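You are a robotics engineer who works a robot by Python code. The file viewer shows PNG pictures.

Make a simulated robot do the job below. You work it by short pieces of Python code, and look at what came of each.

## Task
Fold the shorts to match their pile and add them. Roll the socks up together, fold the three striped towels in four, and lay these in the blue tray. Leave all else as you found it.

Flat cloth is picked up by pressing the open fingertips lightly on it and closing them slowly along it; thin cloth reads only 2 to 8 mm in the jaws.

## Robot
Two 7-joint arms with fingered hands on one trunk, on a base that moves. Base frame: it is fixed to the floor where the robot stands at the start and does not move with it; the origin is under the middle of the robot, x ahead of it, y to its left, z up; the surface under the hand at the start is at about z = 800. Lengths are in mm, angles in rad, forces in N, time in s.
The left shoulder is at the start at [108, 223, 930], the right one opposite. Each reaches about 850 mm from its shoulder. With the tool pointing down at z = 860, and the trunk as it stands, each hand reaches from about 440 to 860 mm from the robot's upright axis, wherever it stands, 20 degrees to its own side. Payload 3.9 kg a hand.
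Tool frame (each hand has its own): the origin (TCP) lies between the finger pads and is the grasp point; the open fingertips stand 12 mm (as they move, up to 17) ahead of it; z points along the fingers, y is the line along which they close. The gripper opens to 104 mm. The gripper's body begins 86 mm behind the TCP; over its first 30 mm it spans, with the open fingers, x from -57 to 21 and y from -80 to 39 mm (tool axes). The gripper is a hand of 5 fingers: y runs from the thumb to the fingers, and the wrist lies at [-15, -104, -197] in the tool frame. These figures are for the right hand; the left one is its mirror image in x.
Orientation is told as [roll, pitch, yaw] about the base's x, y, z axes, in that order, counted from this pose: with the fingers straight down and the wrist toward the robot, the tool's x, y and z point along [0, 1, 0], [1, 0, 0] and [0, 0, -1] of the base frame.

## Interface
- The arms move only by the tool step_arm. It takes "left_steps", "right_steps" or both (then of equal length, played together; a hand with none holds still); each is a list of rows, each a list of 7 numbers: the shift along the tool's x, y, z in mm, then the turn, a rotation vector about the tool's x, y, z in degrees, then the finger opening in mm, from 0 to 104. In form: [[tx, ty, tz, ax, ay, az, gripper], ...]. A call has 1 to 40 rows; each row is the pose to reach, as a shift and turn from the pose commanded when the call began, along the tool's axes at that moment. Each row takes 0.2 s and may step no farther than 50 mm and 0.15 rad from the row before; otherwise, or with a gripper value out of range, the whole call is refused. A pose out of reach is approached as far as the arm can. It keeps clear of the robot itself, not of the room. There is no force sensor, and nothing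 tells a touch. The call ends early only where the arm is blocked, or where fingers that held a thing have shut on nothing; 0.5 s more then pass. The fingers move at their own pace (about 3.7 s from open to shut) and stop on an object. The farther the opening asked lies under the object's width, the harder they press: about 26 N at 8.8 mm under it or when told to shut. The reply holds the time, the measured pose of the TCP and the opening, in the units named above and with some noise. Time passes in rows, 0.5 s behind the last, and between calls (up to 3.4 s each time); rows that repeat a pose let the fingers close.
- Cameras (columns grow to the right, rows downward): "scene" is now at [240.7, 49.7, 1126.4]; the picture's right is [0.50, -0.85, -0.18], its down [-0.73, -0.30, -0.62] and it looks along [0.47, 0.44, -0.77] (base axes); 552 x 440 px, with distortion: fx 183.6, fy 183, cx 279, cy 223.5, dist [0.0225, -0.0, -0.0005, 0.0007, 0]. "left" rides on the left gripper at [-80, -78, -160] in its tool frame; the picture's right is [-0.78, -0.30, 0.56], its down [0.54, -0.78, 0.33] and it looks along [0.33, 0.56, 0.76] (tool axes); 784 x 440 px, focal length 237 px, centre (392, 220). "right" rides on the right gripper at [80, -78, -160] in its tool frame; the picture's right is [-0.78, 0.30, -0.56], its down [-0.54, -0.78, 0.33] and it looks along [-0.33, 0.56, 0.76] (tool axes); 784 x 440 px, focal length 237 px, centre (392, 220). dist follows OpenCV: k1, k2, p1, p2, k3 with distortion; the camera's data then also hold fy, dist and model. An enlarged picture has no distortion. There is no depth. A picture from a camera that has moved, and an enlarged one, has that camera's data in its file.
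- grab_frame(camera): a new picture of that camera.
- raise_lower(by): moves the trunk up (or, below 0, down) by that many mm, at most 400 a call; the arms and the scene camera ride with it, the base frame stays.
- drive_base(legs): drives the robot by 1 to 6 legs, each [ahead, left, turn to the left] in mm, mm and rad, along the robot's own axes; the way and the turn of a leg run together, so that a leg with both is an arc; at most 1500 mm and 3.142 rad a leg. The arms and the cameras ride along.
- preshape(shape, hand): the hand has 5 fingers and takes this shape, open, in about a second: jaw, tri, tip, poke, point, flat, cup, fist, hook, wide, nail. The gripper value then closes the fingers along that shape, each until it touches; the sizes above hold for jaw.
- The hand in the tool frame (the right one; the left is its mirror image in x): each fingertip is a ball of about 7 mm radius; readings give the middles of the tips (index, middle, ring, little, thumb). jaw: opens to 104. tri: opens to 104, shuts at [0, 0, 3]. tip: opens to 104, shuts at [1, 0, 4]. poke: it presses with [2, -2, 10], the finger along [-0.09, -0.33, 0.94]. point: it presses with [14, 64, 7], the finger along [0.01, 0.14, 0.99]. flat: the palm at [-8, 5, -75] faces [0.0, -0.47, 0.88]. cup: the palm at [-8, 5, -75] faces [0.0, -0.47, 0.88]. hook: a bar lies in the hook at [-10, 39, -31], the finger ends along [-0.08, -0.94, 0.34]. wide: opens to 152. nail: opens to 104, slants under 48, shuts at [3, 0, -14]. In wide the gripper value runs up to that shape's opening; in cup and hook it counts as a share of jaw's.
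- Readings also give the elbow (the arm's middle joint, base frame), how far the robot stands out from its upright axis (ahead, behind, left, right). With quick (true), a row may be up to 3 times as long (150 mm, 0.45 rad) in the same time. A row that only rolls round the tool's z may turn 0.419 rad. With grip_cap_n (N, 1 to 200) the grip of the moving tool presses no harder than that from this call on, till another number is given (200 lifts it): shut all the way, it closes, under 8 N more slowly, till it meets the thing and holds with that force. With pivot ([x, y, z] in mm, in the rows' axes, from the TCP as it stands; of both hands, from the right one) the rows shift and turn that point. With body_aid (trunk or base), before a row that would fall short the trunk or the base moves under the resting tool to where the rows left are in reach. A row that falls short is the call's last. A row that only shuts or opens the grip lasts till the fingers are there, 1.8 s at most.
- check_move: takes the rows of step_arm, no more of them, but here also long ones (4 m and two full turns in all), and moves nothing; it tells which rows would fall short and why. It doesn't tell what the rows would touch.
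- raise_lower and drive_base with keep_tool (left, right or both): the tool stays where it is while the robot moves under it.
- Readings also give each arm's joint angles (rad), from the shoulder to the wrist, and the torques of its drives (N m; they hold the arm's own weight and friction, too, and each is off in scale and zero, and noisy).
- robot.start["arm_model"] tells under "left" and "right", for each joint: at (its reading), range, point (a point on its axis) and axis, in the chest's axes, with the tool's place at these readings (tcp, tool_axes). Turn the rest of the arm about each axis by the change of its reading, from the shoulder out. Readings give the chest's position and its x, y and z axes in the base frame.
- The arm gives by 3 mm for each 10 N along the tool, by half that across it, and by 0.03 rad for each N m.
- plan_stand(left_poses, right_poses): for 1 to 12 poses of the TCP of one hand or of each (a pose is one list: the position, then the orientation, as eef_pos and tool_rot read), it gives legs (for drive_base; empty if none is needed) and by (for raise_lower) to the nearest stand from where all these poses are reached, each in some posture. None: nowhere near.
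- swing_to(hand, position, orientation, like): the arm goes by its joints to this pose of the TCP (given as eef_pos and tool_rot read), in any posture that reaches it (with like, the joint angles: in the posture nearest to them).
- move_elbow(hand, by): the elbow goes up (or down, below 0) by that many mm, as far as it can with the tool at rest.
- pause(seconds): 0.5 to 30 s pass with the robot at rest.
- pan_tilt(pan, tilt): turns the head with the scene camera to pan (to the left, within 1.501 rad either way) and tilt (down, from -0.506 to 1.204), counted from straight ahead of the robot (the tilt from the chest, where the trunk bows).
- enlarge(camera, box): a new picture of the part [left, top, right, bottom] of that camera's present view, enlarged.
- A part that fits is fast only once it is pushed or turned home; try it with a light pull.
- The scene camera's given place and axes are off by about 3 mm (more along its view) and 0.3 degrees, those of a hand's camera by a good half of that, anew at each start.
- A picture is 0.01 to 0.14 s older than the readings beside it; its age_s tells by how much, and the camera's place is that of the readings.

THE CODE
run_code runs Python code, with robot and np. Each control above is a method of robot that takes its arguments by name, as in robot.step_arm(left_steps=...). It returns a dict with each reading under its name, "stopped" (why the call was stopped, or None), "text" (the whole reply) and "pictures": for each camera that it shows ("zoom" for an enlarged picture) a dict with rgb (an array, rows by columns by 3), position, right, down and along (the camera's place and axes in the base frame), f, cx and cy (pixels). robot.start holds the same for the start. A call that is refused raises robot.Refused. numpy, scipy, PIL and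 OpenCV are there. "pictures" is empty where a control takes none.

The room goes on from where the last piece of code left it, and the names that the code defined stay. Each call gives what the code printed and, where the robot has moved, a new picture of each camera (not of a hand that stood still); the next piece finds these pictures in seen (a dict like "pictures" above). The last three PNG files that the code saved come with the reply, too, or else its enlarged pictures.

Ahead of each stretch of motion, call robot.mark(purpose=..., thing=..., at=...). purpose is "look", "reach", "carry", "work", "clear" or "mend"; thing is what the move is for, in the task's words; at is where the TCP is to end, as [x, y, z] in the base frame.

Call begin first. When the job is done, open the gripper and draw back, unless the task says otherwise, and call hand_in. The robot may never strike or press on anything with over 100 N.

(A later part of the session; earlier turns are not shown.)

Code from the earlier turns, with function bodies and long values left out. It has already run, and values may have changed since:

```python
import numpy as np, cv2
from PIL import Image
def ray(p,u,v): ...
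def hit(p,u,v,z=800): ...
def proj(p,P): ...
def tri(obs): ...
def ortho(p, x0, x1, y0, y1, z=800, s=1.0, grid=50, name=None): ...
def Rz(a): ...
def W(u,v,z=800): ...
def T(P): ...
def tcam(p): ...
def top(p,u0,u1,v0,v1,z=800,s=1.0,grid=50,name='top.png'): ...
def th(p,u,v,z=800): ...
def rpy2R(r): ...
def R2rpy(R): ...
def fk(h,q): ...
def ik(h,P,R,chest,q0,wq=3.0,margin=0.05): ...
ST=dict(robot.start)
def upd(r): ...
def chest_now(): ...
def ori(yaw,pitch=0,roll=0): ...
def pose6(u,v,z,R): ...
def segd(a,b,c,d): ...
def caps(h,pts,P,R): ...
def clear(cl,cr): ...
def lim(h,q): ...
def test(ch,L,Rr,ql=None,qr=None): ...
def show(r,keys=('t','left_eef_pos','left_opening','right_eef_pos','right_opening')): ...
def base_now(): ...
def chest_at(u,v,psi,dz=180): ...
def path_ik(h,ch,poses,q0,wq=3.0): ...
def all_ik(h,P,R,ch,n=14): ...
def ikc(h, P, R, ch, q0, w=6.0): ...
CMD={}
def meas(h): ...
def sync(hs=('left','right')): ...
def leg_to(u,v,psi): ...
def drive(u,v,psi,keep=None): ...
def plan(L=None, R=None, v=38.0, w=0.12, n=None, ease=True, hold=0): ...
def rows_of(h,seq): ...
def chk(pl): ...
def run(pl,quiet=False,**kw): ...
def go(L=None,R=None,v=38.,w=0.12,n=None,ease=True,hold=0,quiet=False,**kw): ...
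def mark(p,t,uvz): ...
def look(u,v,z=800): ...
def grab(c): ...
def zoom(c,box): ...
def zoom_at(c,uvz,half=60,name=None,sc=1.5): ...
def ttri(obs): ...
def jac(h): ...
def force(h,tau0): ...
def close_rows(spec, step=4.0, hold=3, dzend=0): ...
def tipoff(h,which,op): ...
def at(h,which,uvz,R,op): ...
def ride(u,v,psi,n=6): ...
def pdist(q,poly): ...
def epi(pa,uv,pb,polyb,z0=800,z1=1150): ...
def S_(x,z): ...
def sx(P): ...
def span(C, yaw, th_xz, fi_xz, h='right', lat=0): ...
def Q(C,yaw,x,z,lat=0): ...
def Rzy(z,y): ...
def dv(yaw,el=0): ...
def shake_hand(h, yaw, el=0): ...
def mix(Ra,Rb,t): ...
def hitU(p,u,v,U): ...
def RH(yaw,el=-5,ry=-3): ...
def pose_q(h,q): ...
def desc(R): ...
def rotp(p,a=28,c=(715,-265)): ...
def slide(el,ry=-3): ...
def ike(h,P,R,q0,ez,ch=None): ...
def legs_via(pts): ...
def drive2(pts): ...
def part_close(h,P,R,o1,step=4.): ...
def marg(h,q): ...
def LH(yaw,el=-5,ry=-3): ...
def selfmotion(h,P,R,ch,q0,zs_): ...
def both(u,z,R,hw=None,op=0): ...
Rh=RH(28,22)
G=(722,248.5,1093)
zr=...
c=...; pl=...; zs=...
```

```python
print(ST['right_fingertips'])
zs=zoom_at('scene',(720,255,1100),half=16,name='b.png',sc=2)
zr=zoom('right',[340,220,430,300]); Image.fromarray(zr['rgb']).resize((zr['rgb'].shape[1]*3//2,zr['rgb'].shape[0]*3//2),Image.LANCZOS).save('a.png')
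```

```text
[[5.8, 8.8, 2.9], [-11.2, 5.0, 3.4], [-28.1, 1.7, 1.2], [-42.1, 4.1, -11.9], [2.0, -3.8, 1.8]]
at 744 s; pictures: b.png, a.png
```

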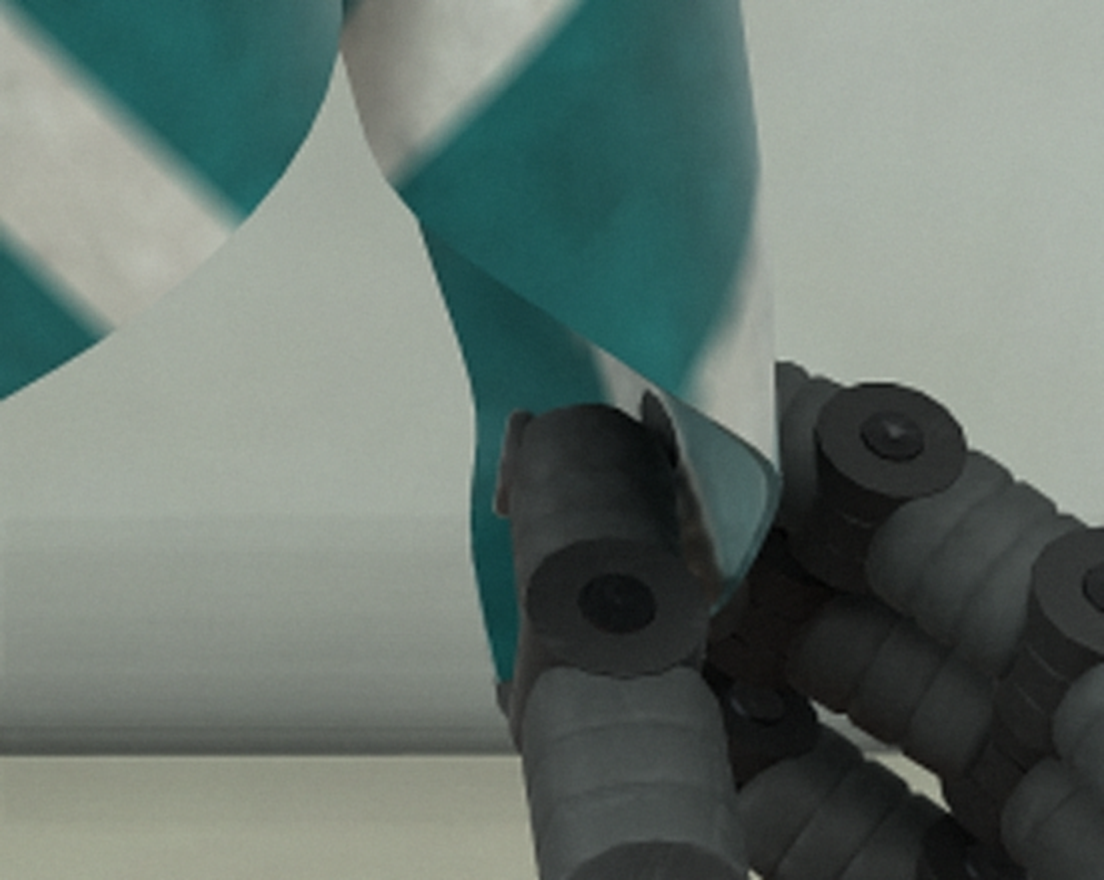

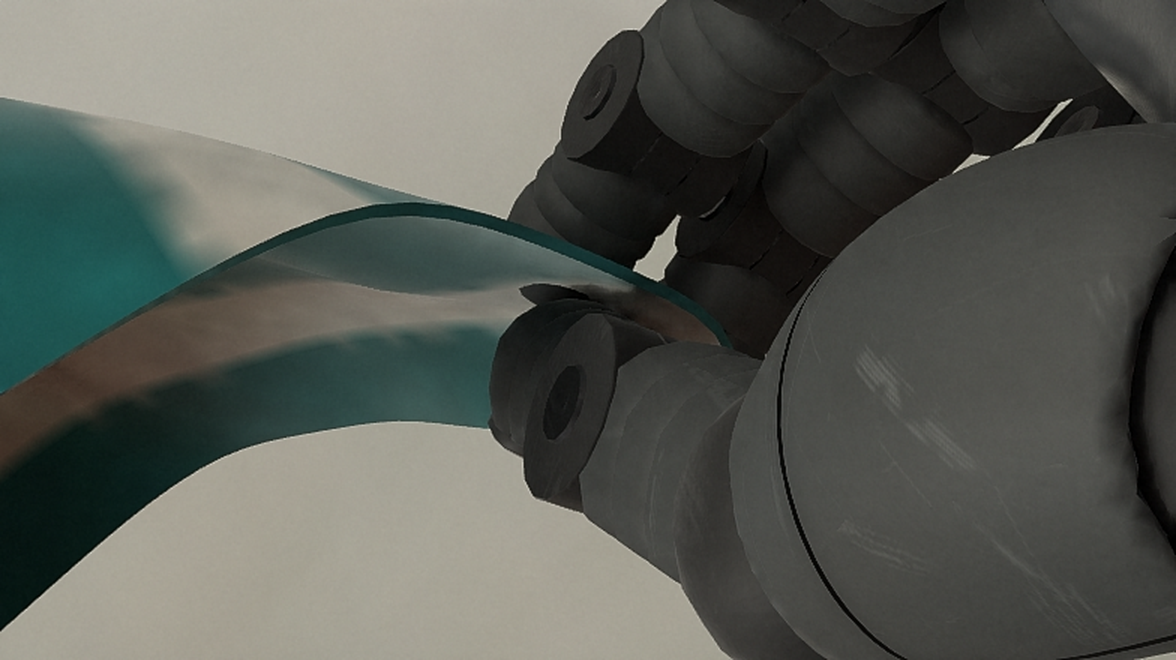

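```python
G3=tuple(np.array(G)+np.array([4.5,1.6,3.8]))
mark('mend','teal striped towel',G3)
P0=CMD['right'][0]
run({'right':[(P0,Rh,8),(P0,Rh,16),(P0,Rh,18),(P0,Rh,18)]},quiet=True)
zr=zoom('right',[340,220,430,300]); Image.fromarray(zr['rgb']).resize((zr['rgb'].shape[1]*3//2,zr['rgb'].shape[0]*3//2),Image.LANCZOS).save('a.png')
zs=zoom_at('scene',(720,255,1100),half=16,name='b.png',sc=2)
```

```text
at 745 s; pictures: scene, right, a.png, b.png
```

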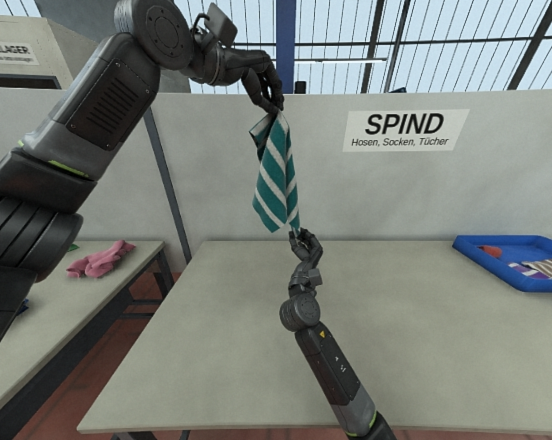

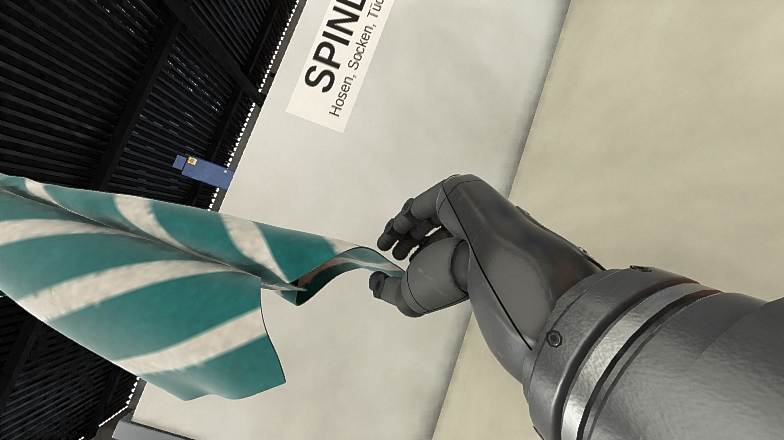

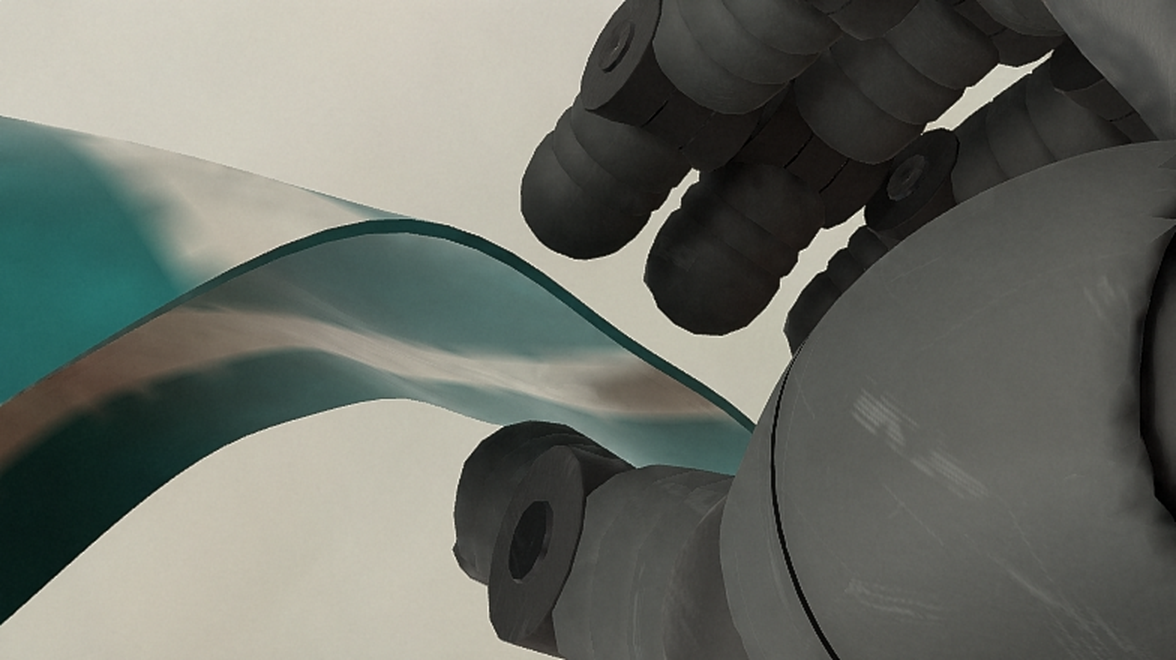

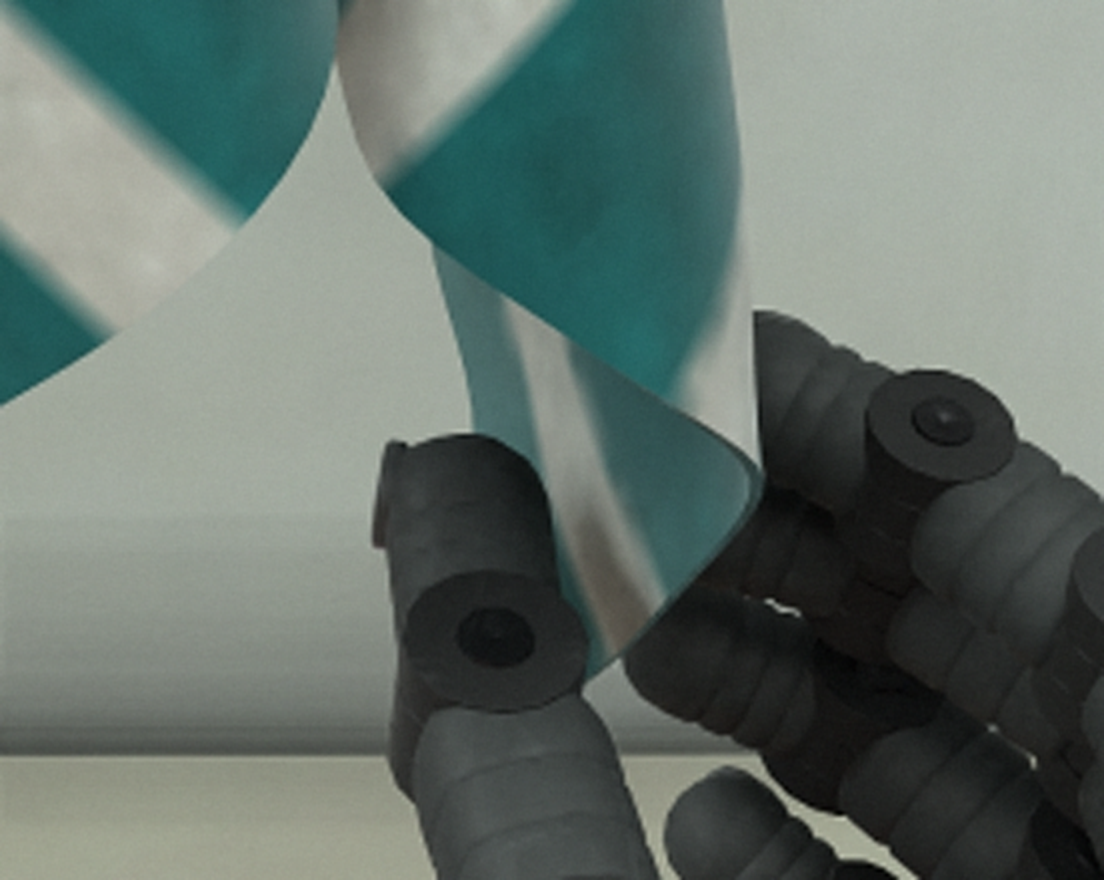

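```python
G3=tuple(np.array(G)+8*np.array([.72,.27,.64])+1*np.array([-.62,-.19,.76]))
pl=plan(R=[(G3,Rh,18)],v=5,ease=False); 
cr=close_rows({'right':(G3,G3,Rh)},step=4,hold=3)
run({'right':pl['right']+cr['right']})
print(ST['right_fingertips'])
zr=zoom('right',[340,220,430,300]); Image.fromarray(zr['rgb']).resize((zr['rgb'].shape[1]*3//2,zr['rgb'].shape[0]*3//2),Image.LANCZOS).save('a.png')
```

```text
t=749.1 | L [ 719.5  310.2 1410.2] op 6.3 | R [ 726.7  252.4 1099.1] op 4.6
    right meas-cmd [-0.4  1.9  0.2] rot [-0.2  0.1  0.1] q [0.6, 0.005, -0.595, 1.749, -1.079, -0.885, 2.861] elbow [319.9  90.1 863. ]
[[6.9, 8.2, 4.1], [-10.7, 6.7, 1.6], [-28.0, 4.8, -0.3], [-41.7, 7.2, -12.2], [1.4, -3.9, 1.0]]
at 750 s; pictures: scene, right, a.png
```

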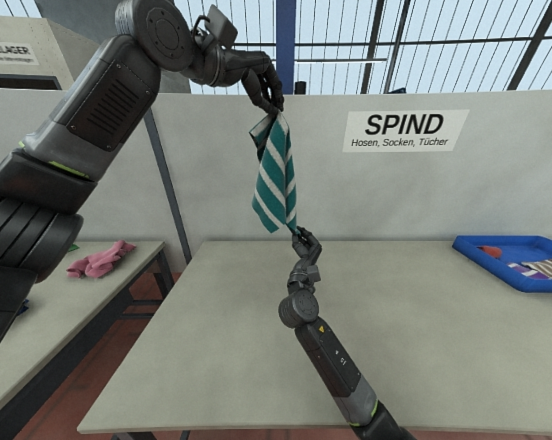

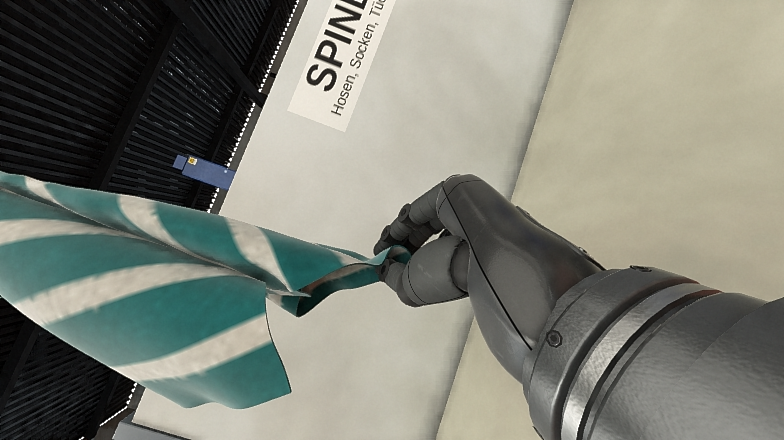

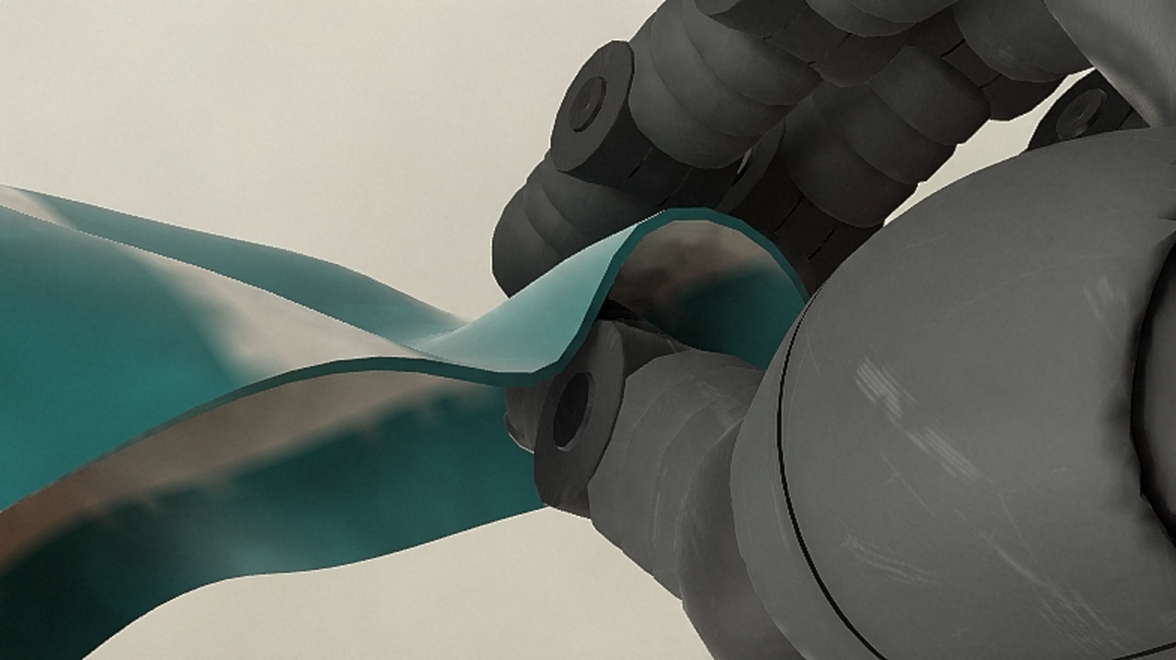

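```python
Rt=ori(15,50)
L=[((722,375,1360),ori(-42,44),0),((730,435,1290),ori(-40,43),0),((745,440,1210),ori(-40,41),0),((750,405,1160),ori(-40,40),0)]
Rw=[((715,215,1145),mix(Rh,Rt,.3),0),((705,185,1210),mix(Rh,Rt,.68),0),((695,190,1300),Rt,0),((690,205,1380),Rt,0)]
pl=plan(L=L,R=Rw,v=26,w=0.11); c=chk(pl)
print([int(np.linalg.norm(a[0]-b[0])) for a,b in zip(pl['left'],pl['right'])])
if 'short' not in c['text']:
    mark('mend','teal striped towel',(690,205,1380)); run(pl)
    zs=zoom_at('scene',(720,310,1130),half=120,name='b.png',sc=2)
```

```text
CHECK: every row is in reach
left fingertips at the last pose, as now bent (base frame): [[542.0, 654.0, 1164.0], [545.0, 672.0, 1164.0], [547.0, 689.0, 1163.0], [545.0, 706.0, 1174.0], [533.0, 662.0, 1159.0]]
right fingertips at the last pose, as now bent (base frame): [[558.0, 468.0, 1384.0], [567.0, 452.0, 1385.0], [575.0, 437.0, 1384.0], [577.0, 421.0, 1393.0], [554.0, 457.0, 1377.0]]
[311, 301, 292, 283, 276, 270, 265, 263, 263, 265, 266, 267, 266, 262, 257, 255, 255, 257, 263, 272, 279, 286, 296, 303]
t=755.4 | L [ 749.6  404.7 1160.1] op 6.3 | R [ 689.3  206.2 1380.1] op 4.4
    left meas-cmd [-0.4 -0.3  0.1] rot [-0.2 -0.   0.1] q [1.459, 0.695, -0.949, 1.573, 1.279, -0.73, 0.124] elbow [ 396.9  724.8 1103. ]
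    right meas-cmd [-0.7  1.2  0.1] rot [ 0.1 -0.2  0.2] q [1.929, 0.579, -0.979, 1.682, 0.787, -1.22, 0.805] elbow [ 407.1  -84.4 1230. ]
at 757 s; pictures: scene, right, left, b.png
```

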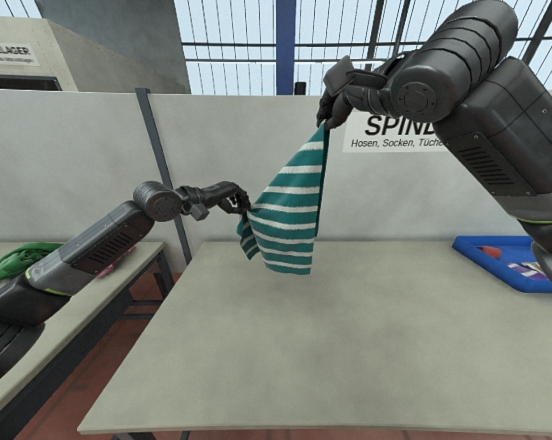

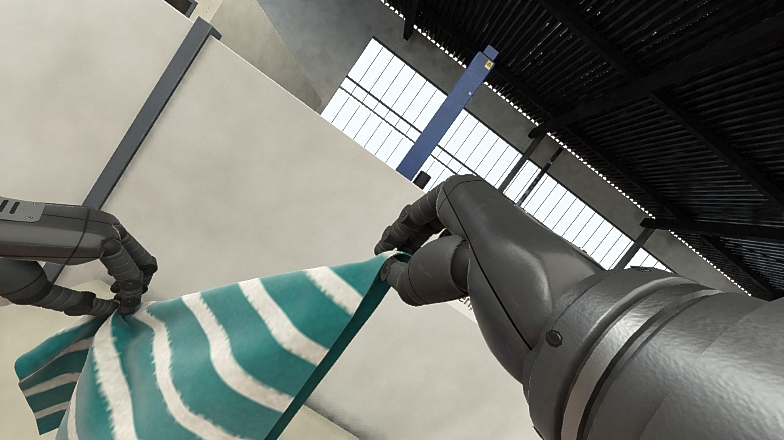

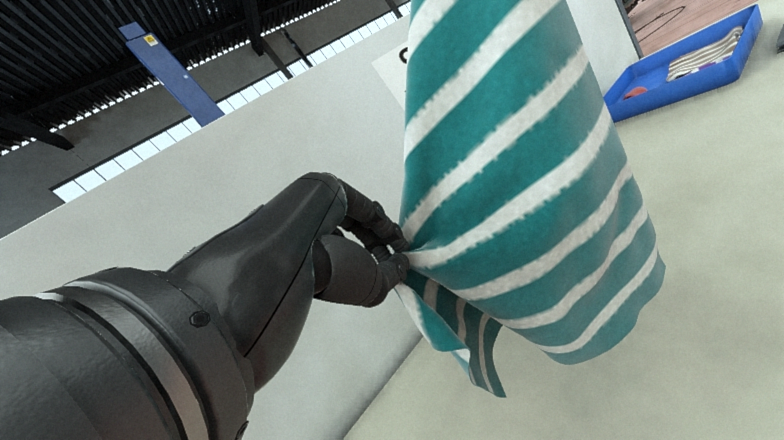

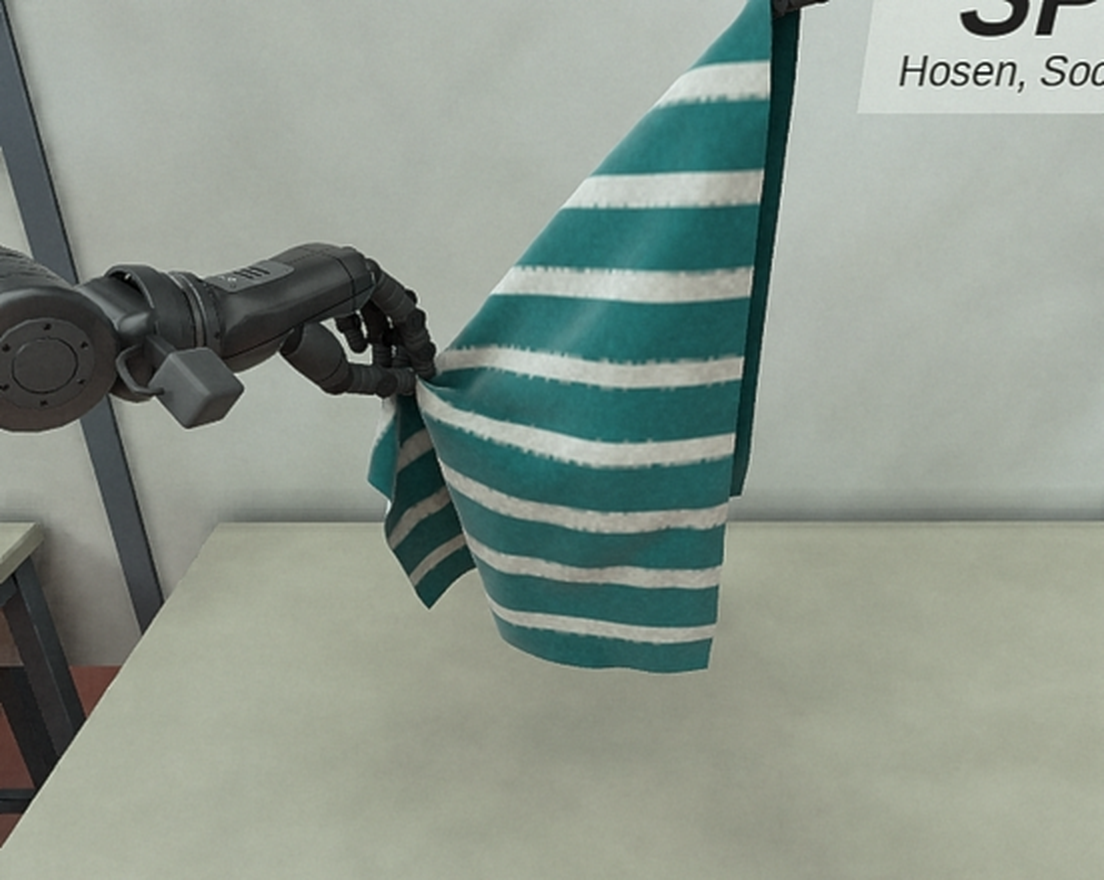

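```python
Rl=CMD['left'][1]; Lh=LH(-20,-18)
L=[((746,404,1158),Rl,16),((735,410,1156),Rl,32),((690,425,1120),mix(Rl,LH(-60,-22),.5),34),((620,395,1050),LH(-56,-20),34),((565,325,1005),LH(-36,-18),34),((548,262,990),Lh,34)]
Rw=[((690,205,1380),Rt,0),((690,205,1380),Rt,0),((693,205,1376),ori(5,49),0),((700,206,1365),ori(-18,48),0),((708,207,1354),ori(-40,46),0),((714,207,1350),ori(-51,45),0)]
pl=plan(L=L,R=Rw,v=24,w=0.10)
pl['left']=[(CMD['left'][0],Rl,o) for o in (8,16)]+[(p,R_,max(o,16)) for p,R_,o in pl['left']]
pl['right']=[(CMD['right'][0],CMD['right'][1],0)]*2+pl['right']
print(len(pl['left'])); c=chk(pl)
if 'short' not in c['text']:
    mark('mend','teal striped towel',(548,262,990)); run(pl)
```

```text
30
CHECK: every row is in reach
left fingertips at the last pose, as now bent (base frame): [[408.0, 466.0, 995.0], [401.0, 462.0, 978.0], [395.0, 458.0, 963.0], [378.0, 459.0, 952.0], [404.0, 453.0, 992.0]]
right fingertips at the last pose, as now bent (base frame): [[588.0, 469.0, 1354.0], [577.0, 456.0, 1354.0], [566.0, 442.0, 1354.0], [554.0, 433.0, 1363.0], [575.0, 468.0, 1349.0]]
t=765.2 | L [547.9 262.1 989.6] op 34.4 | R [ 713.8  207.7 1350.8] op 4.4
    left meas-cmd [-0.1  0.1 -0.4] rot [-0.2 -0.1  0.1] q [0.653, -0.094, -1.199, 2.028, -0.888, -2.007, 2.386] elbow [322.2 477.4 870. ]
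    right meas-cmd [-0.2  0.7  0.8] rot [-0.2 -0.1  0.1] q [2.157, -0.075, -1.436, 0.906, 0.351, -2.0, 1.218] elbow [ 420.6  125.8 1299. ]
at 766 s; pictures: scene, right, left
```

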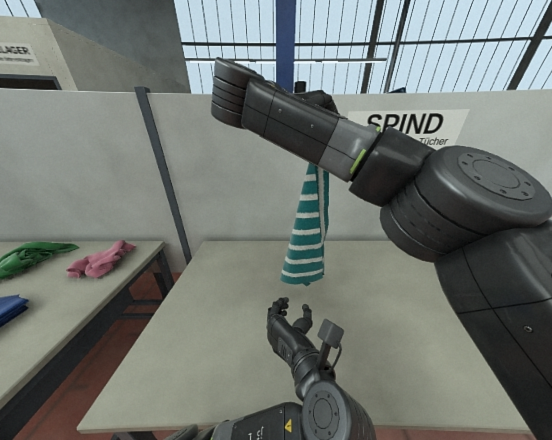

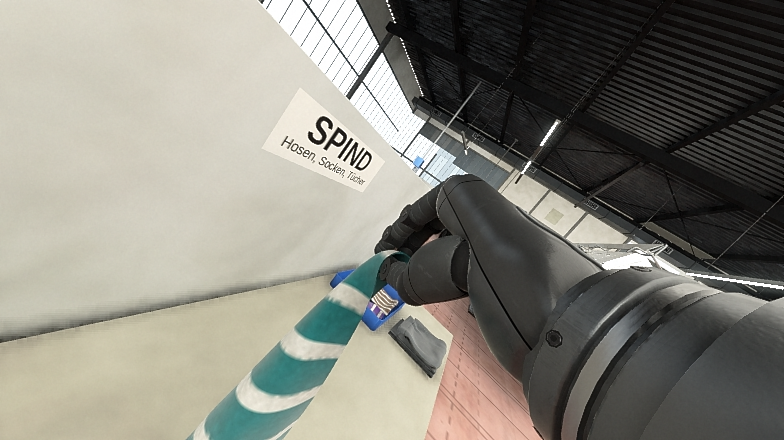

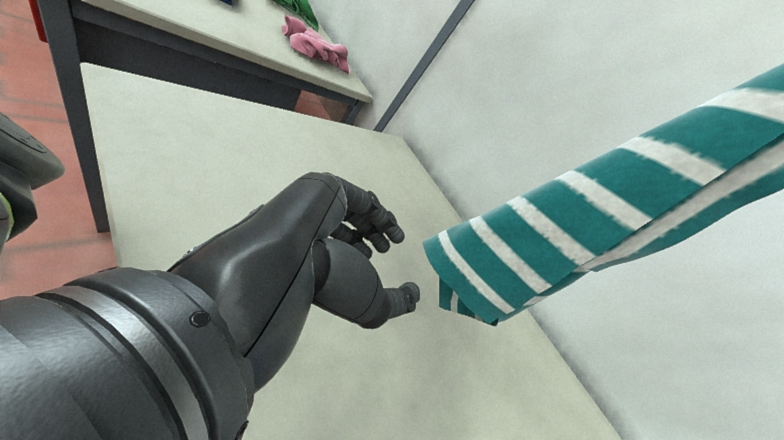

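```python
zs=zoom_at('scene',(640,222,975),half=35,name='b.png',sc=2)
zl=zoom('left',[380,190,600,350]); Image.fromarray(zl['rgb']).resize((zl['rgb'].shape[1]*2,zl['rgb'].shape[0]*2),Image.LANCZOS).save('a.png')
```

```text
at 766 s; pictures: b.png, a.png
```

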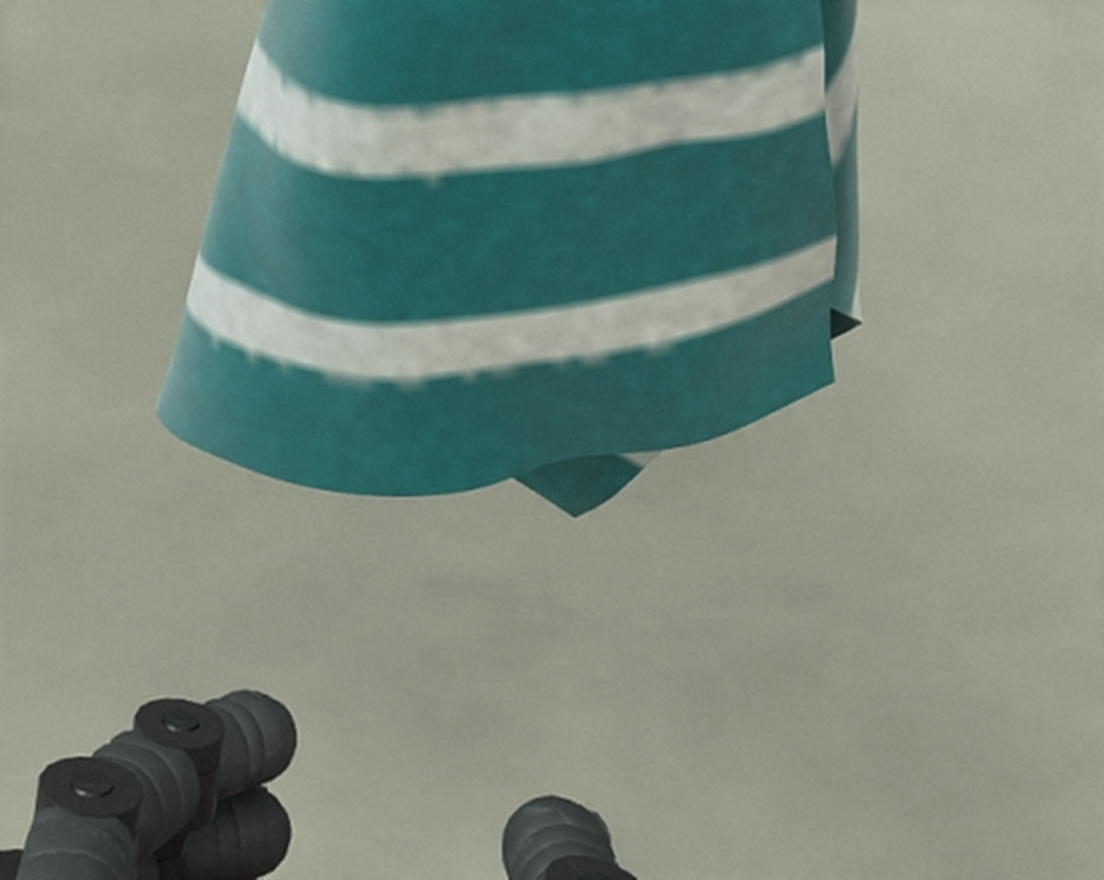

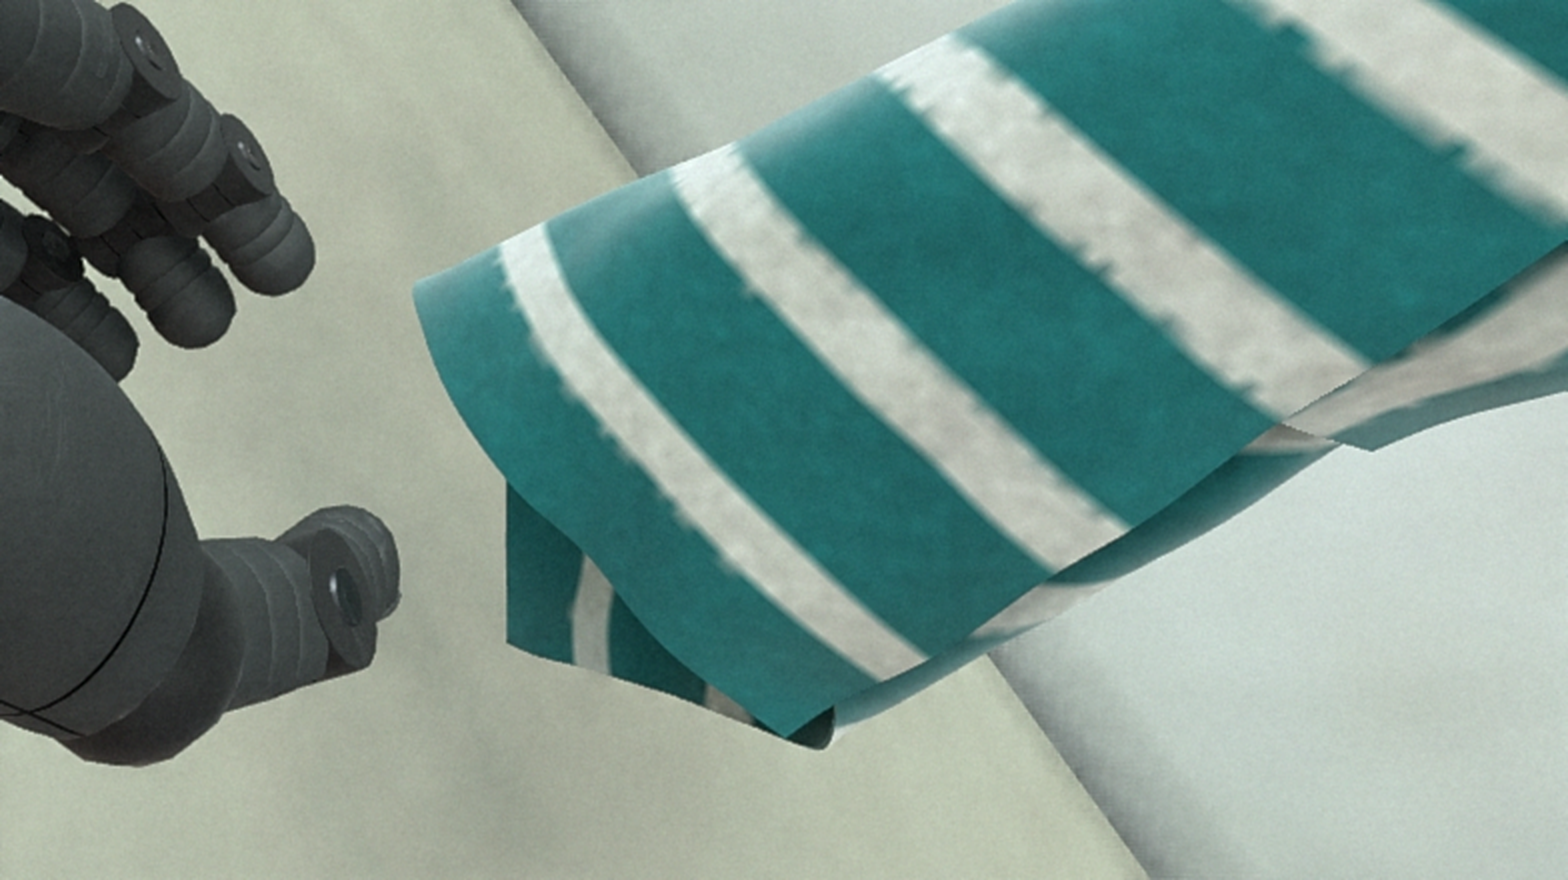

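```python
E,e=ttri([(zs,834/2,381/2),(zl,786/2,737/2)]); print('E',E,e)
print('w lo',ttri([(zs,833/2,278/2),(zl,877/2,680/2)]))
print('mark',ttri([(zs,660/2,348/2),(zl,727/2,565/2)]))
print('B',ttri([(zs,575/2,517/2),(zl,508/2,642/2)]))
print('fold',ttri([(zs,861/2,323/2),(zl,825/2,747/2)]))
L=[((555,320,1000),LH(-38,-17),34),((570,375,1000),LH(-58,-14),34),((595,400,995),LH(-72,-10),34),((615,400,990),LH(-80,-8),34),((625,395,985),LH(-80,-8),34)]
Rw=[((705,207,1352),ori(-30,45),0),((685,212,1355),ori(0,44),0),((655,225,1356),ori(35,43),0),((625,238,1356),ori(70,41),0),((600,250,1355),ori(102,38),0)]
pl=plan(L=L,R=Rw,v=24,w=0.10); print(len(pl['left'])); c=chk(pl)
```

```text
E [682.4 159.3 951.1] [0.4 0.4]
w lo (array([686. , 161.8, 975.3]), array([0.8, 0.8]))
mark (array([674.2, 197.4, 967.6]), array([0.1, 0.1]))
B (array([747.9, 195.5, 846.3]), array([0.6, 0.6]))
fold (array([709.3, 146.8, 942.2]), array([0.5, 0.5]))
32
CHECK: every row is in reach
left fingertips at the last pose, as now bent (base frame): [[446.0, 616.0, 989.0], [444.0, 617.0, 972.0], [441.0, 622.0, 956.0], [434.0, 635.0, 943.0], [403.0, 590.0, 986.0]]
right fingertips at the last pose, as now bent (base frame): [[445.0, 468.0, 1358.0], [461.0, 476.0, 1358.0], [477.0, 482.0, 1358.0], [491.0, 486.0, 1369.0], [456.0, 462.0, 1354.0]]
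at 766 s; pictures: scene
```

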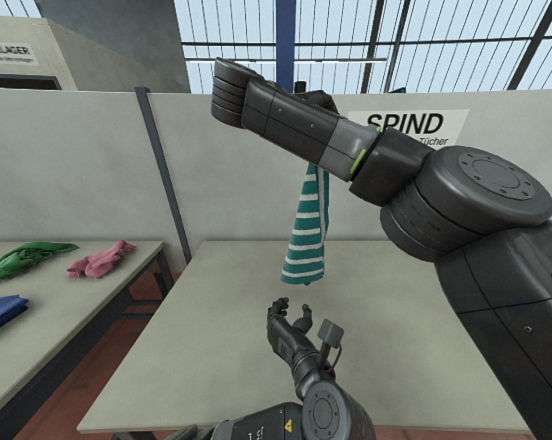

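```python
mark('mend','teal striped towel',(625,395,985)); run(pl)
```

```text
t=773.2 | L [625.  395.2 985.4] op 34.4 | R [ 599.7  251.9 1355.7] op 3.6
    left meas-cmd [-0.   0.2  0.4] rot [-0.2  0.2 -0.1] q [0.798, 0.976, -0.972, 1.997, 0.562, -0.227, 2.094] elbow [276.2 788.6 998. ]
    right meas-cmd [-0.3  1.9  0.7] rot [0.1 0.1 0.2] q [1.909, 0.276, -0.684, 0.735, 2.248, -1.693, -0.77] elbow [ 442.1    4.  1237.9]
at 774 s; pictures: scene, right, left
```

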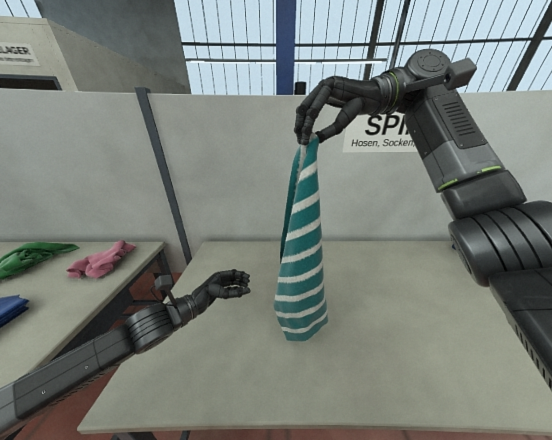

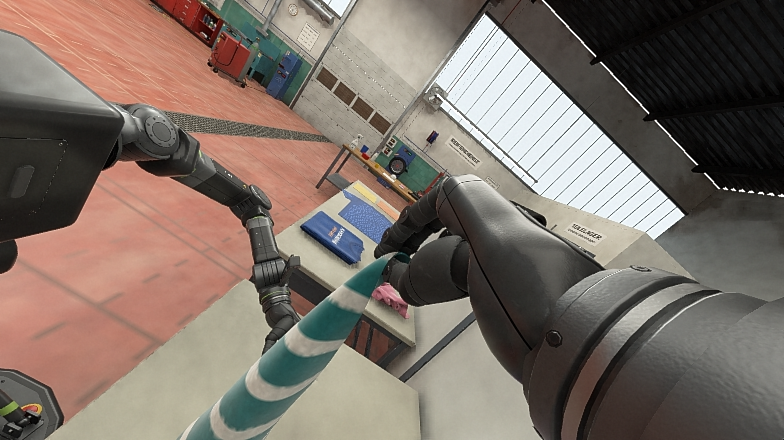

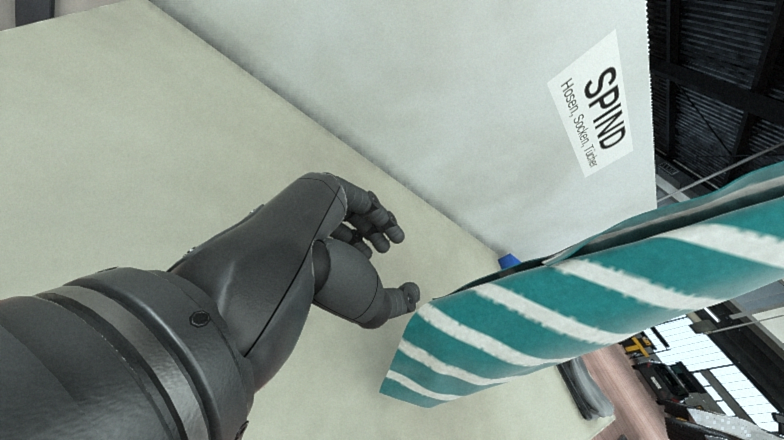

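```python
zs=zoom_at('scene',(630,285,985),half=35,name='b.png',sc=2)
zl=zoom('left',[380,190,600,350]); Image.fromarray(zl['rgb']).resize((zl['rgb'].shape[1]*2,zl['rgb'].shape[0]*2),Image.LANCZOS).save('a.png')
```

```text
at 774 s; pictures: b.png, a.png
```

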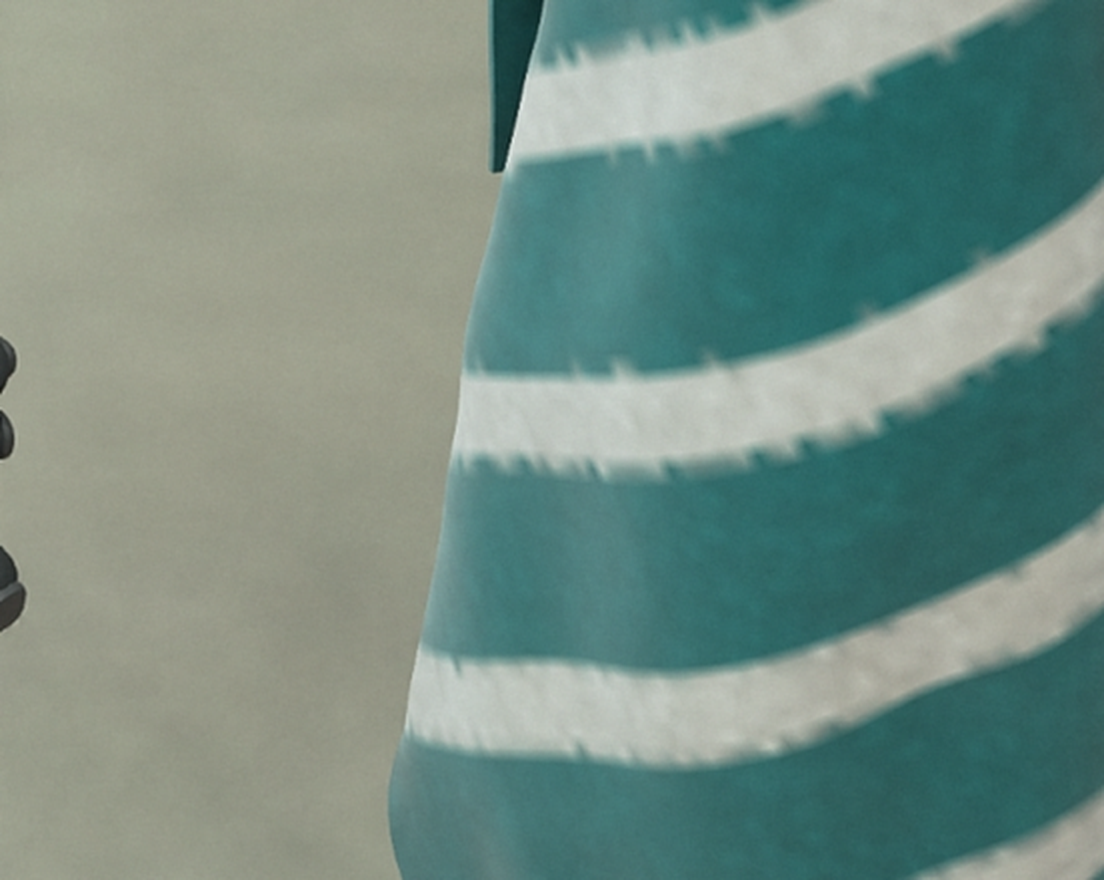

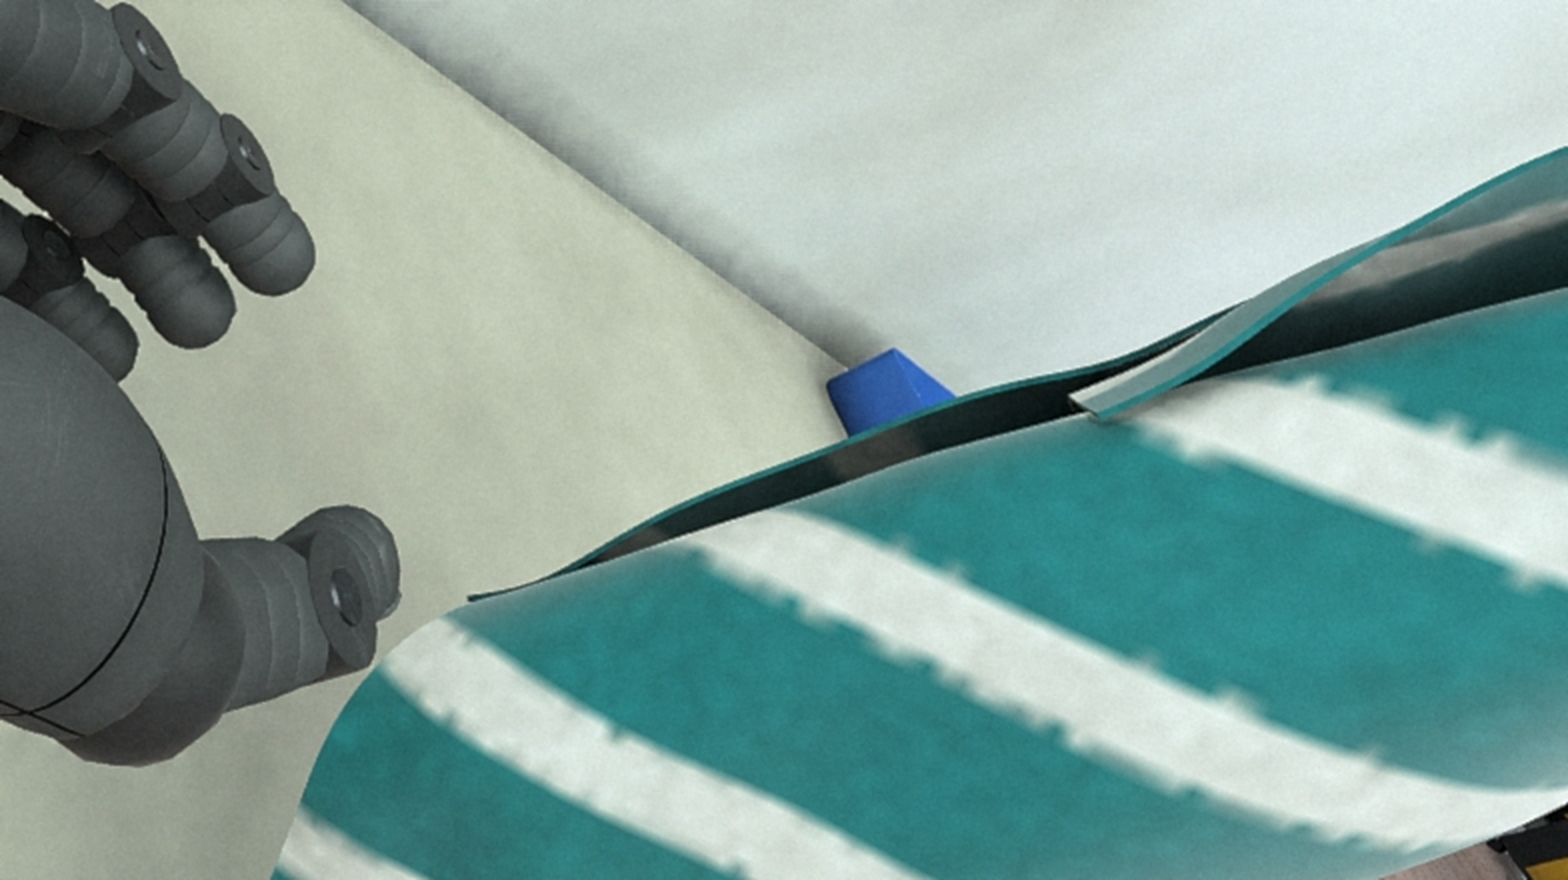

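```python
zl1=zl
for z in (950,956,962): print(z,th(zl,470/2,598/2,z))
print('C tip',ttri([(zs,494/2,171/2),(zl,1100/2,418/2)]))
print('fold',ttri([(zs,389/2,815/2),(zl,372/2,668/2)]))
print(T(zl['position']))
Lh=LH(-98,-10)
pl=plan(L=[((660,350,988),Lh,30)],v=14,w=0.08); c=chk(pl)
if 'short' not in c['text']:
    mark('mend','teal striped towel',(660,350,988)); run(pl)
    zl=zoom('left',[360,190,520,330]); Image.fromarray(zl['rgb']).resize((zl['rgb'].shape[1]*2,zl['rgb'].shape[0]*2),Image.LANCZOS).save('a.png')
    print(proj(zl,W(*th(zl1,470/2,598/2,956)))*2)
```

```text
950 [631.1 295.3 950. ]
956 [626.7 305.1 956. ]
962 [622.3 315.  962. ]
C tip (array([ 610.7,  299.3, 1069.2]), array([1.7, 1.7]))
fold (array([609.9, 316.6, 929.7]), array([10.5, 10.5]))
[ 528.   527.7 1091.3]
CHECK: every row is in reach
left fingertips at the last pose, as now bent (base frame): [[497.0, 580.0, 992.0], [495.0, 583.0, 975.0], [494.0, 589.0, 959.0], [491.0, 604.0, 947.0], [449.0, 569.0, 989.0]]
t=775.3 | L [659.6 350.  988.3] op 30.9 | R [ 599.7  251.5 1355.7] op 3.6
    left meas-cmd [-0.4  0.   0.3] rot [-0.3  0.1  0.1] q [1.651, 0.801, -1.979, 1.632, 0.768, 0.316, 2.229] elbow [ 377.3  750.4 1133. ]
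[[627.6 759.7]]
at 775 s; pictures: scene, left, a.png
```

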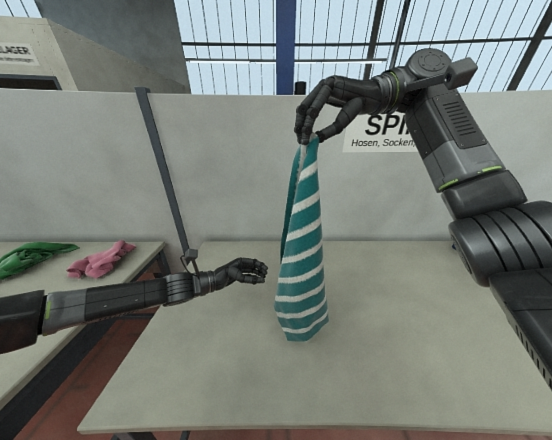

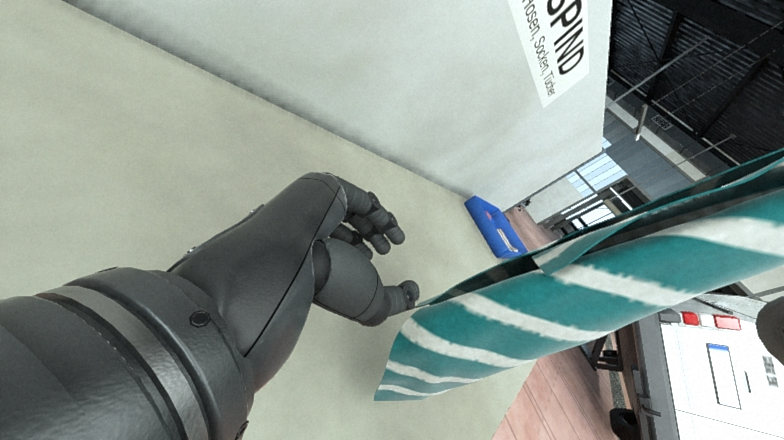

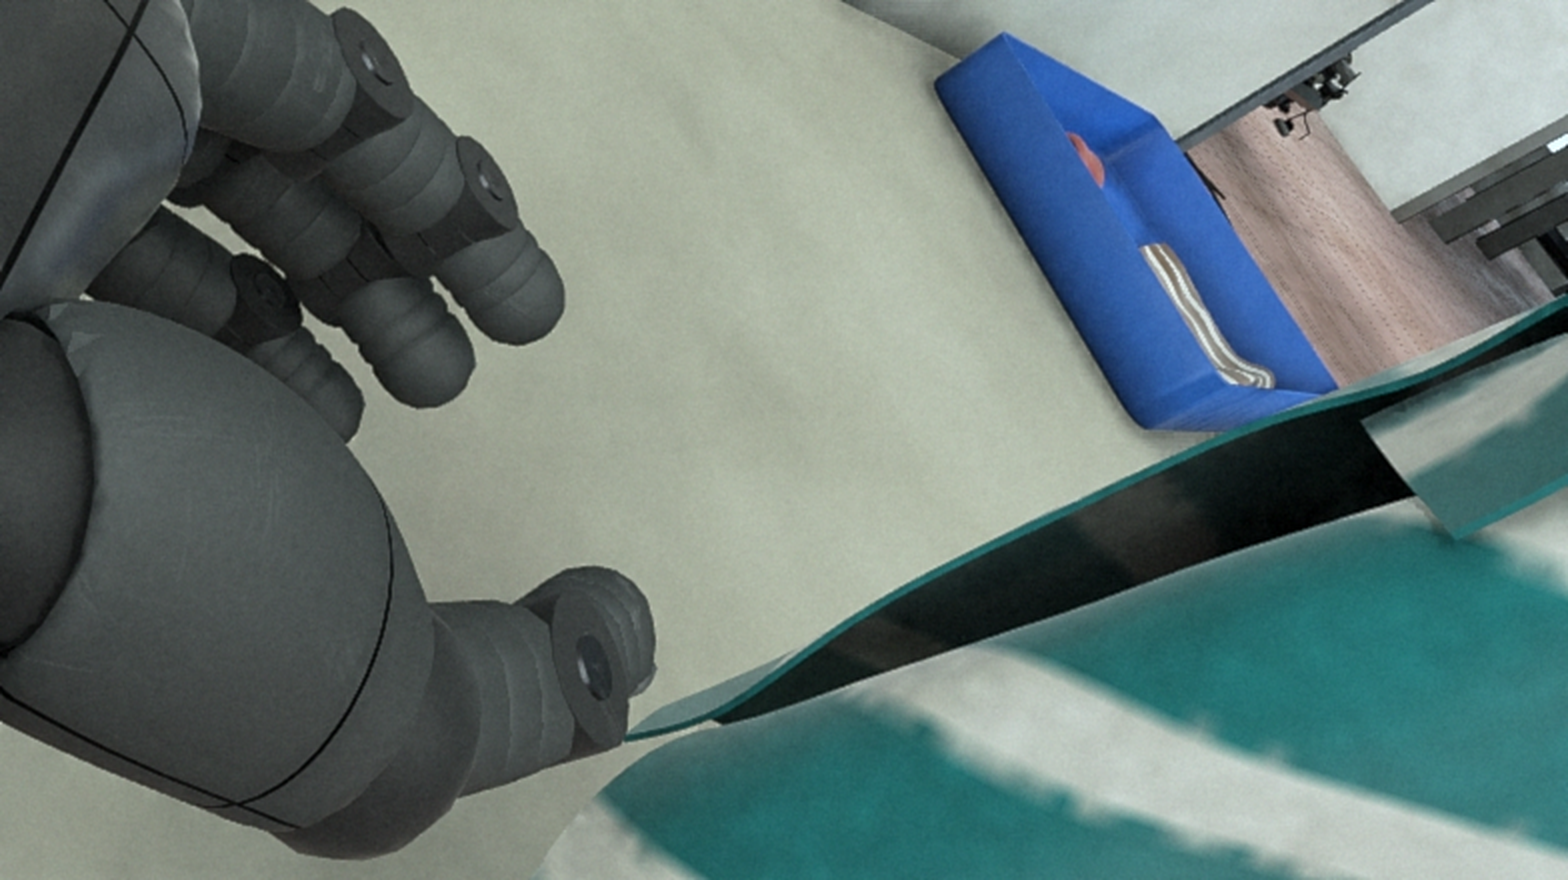

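```python
print('E',ttri([(zl,624/2,739/2),(zl1,470/2,598/2)]))
print('C',ttri([(zl,1455/2,538/2),(zl1,1100/2,418/2)]))
print('C w',ttri([(zl,1365/2,423/2),(zl1,1072/2,399/2)]))
print('w2 lo',ttri([(zl,1068/2,517/2),(zl1,825/2,452/2)]))
print('w2 hi',ttri([(zl,1160/2,470/2),(zl1,910/2,420/2)]))
print('pleat w',ttri([(zl,985/2,643/2),(zl1,790/2,508/2)]))
print(T(zl['position']))
a=zl['rgb'].astype(float); a=np.clip(255*(a/255)**0.5,0,255).astype(np.uint8)
Image.fromarray(a[200:420,280:700]).resize((1470,770),Image.LANCZOS).save('a.png')
```

```text
E (array([630.5, 296.6, 950.7]), array([0.1, 0.1]))
C (array([ 610. ,  304.2, 1071.1]), array([0.1, 0.1]))
C w (array([ 627.7,  269.8, 1065.4]), array([0.3, 0.3]))
w2 lo (array([ 632.5,  281.9, 1026.3]), array([0.6, 0.6]))
w2 hi (array([ 632.9,  278.7, 1041. ]), array([0.4, 0.4]))
pleat w (array([ 619.7,  300.8, 1018. ]), array([3.1, 3.1]))
[ 607.2  502.5 1098.8]
at 775 s; pictures: a.png
```

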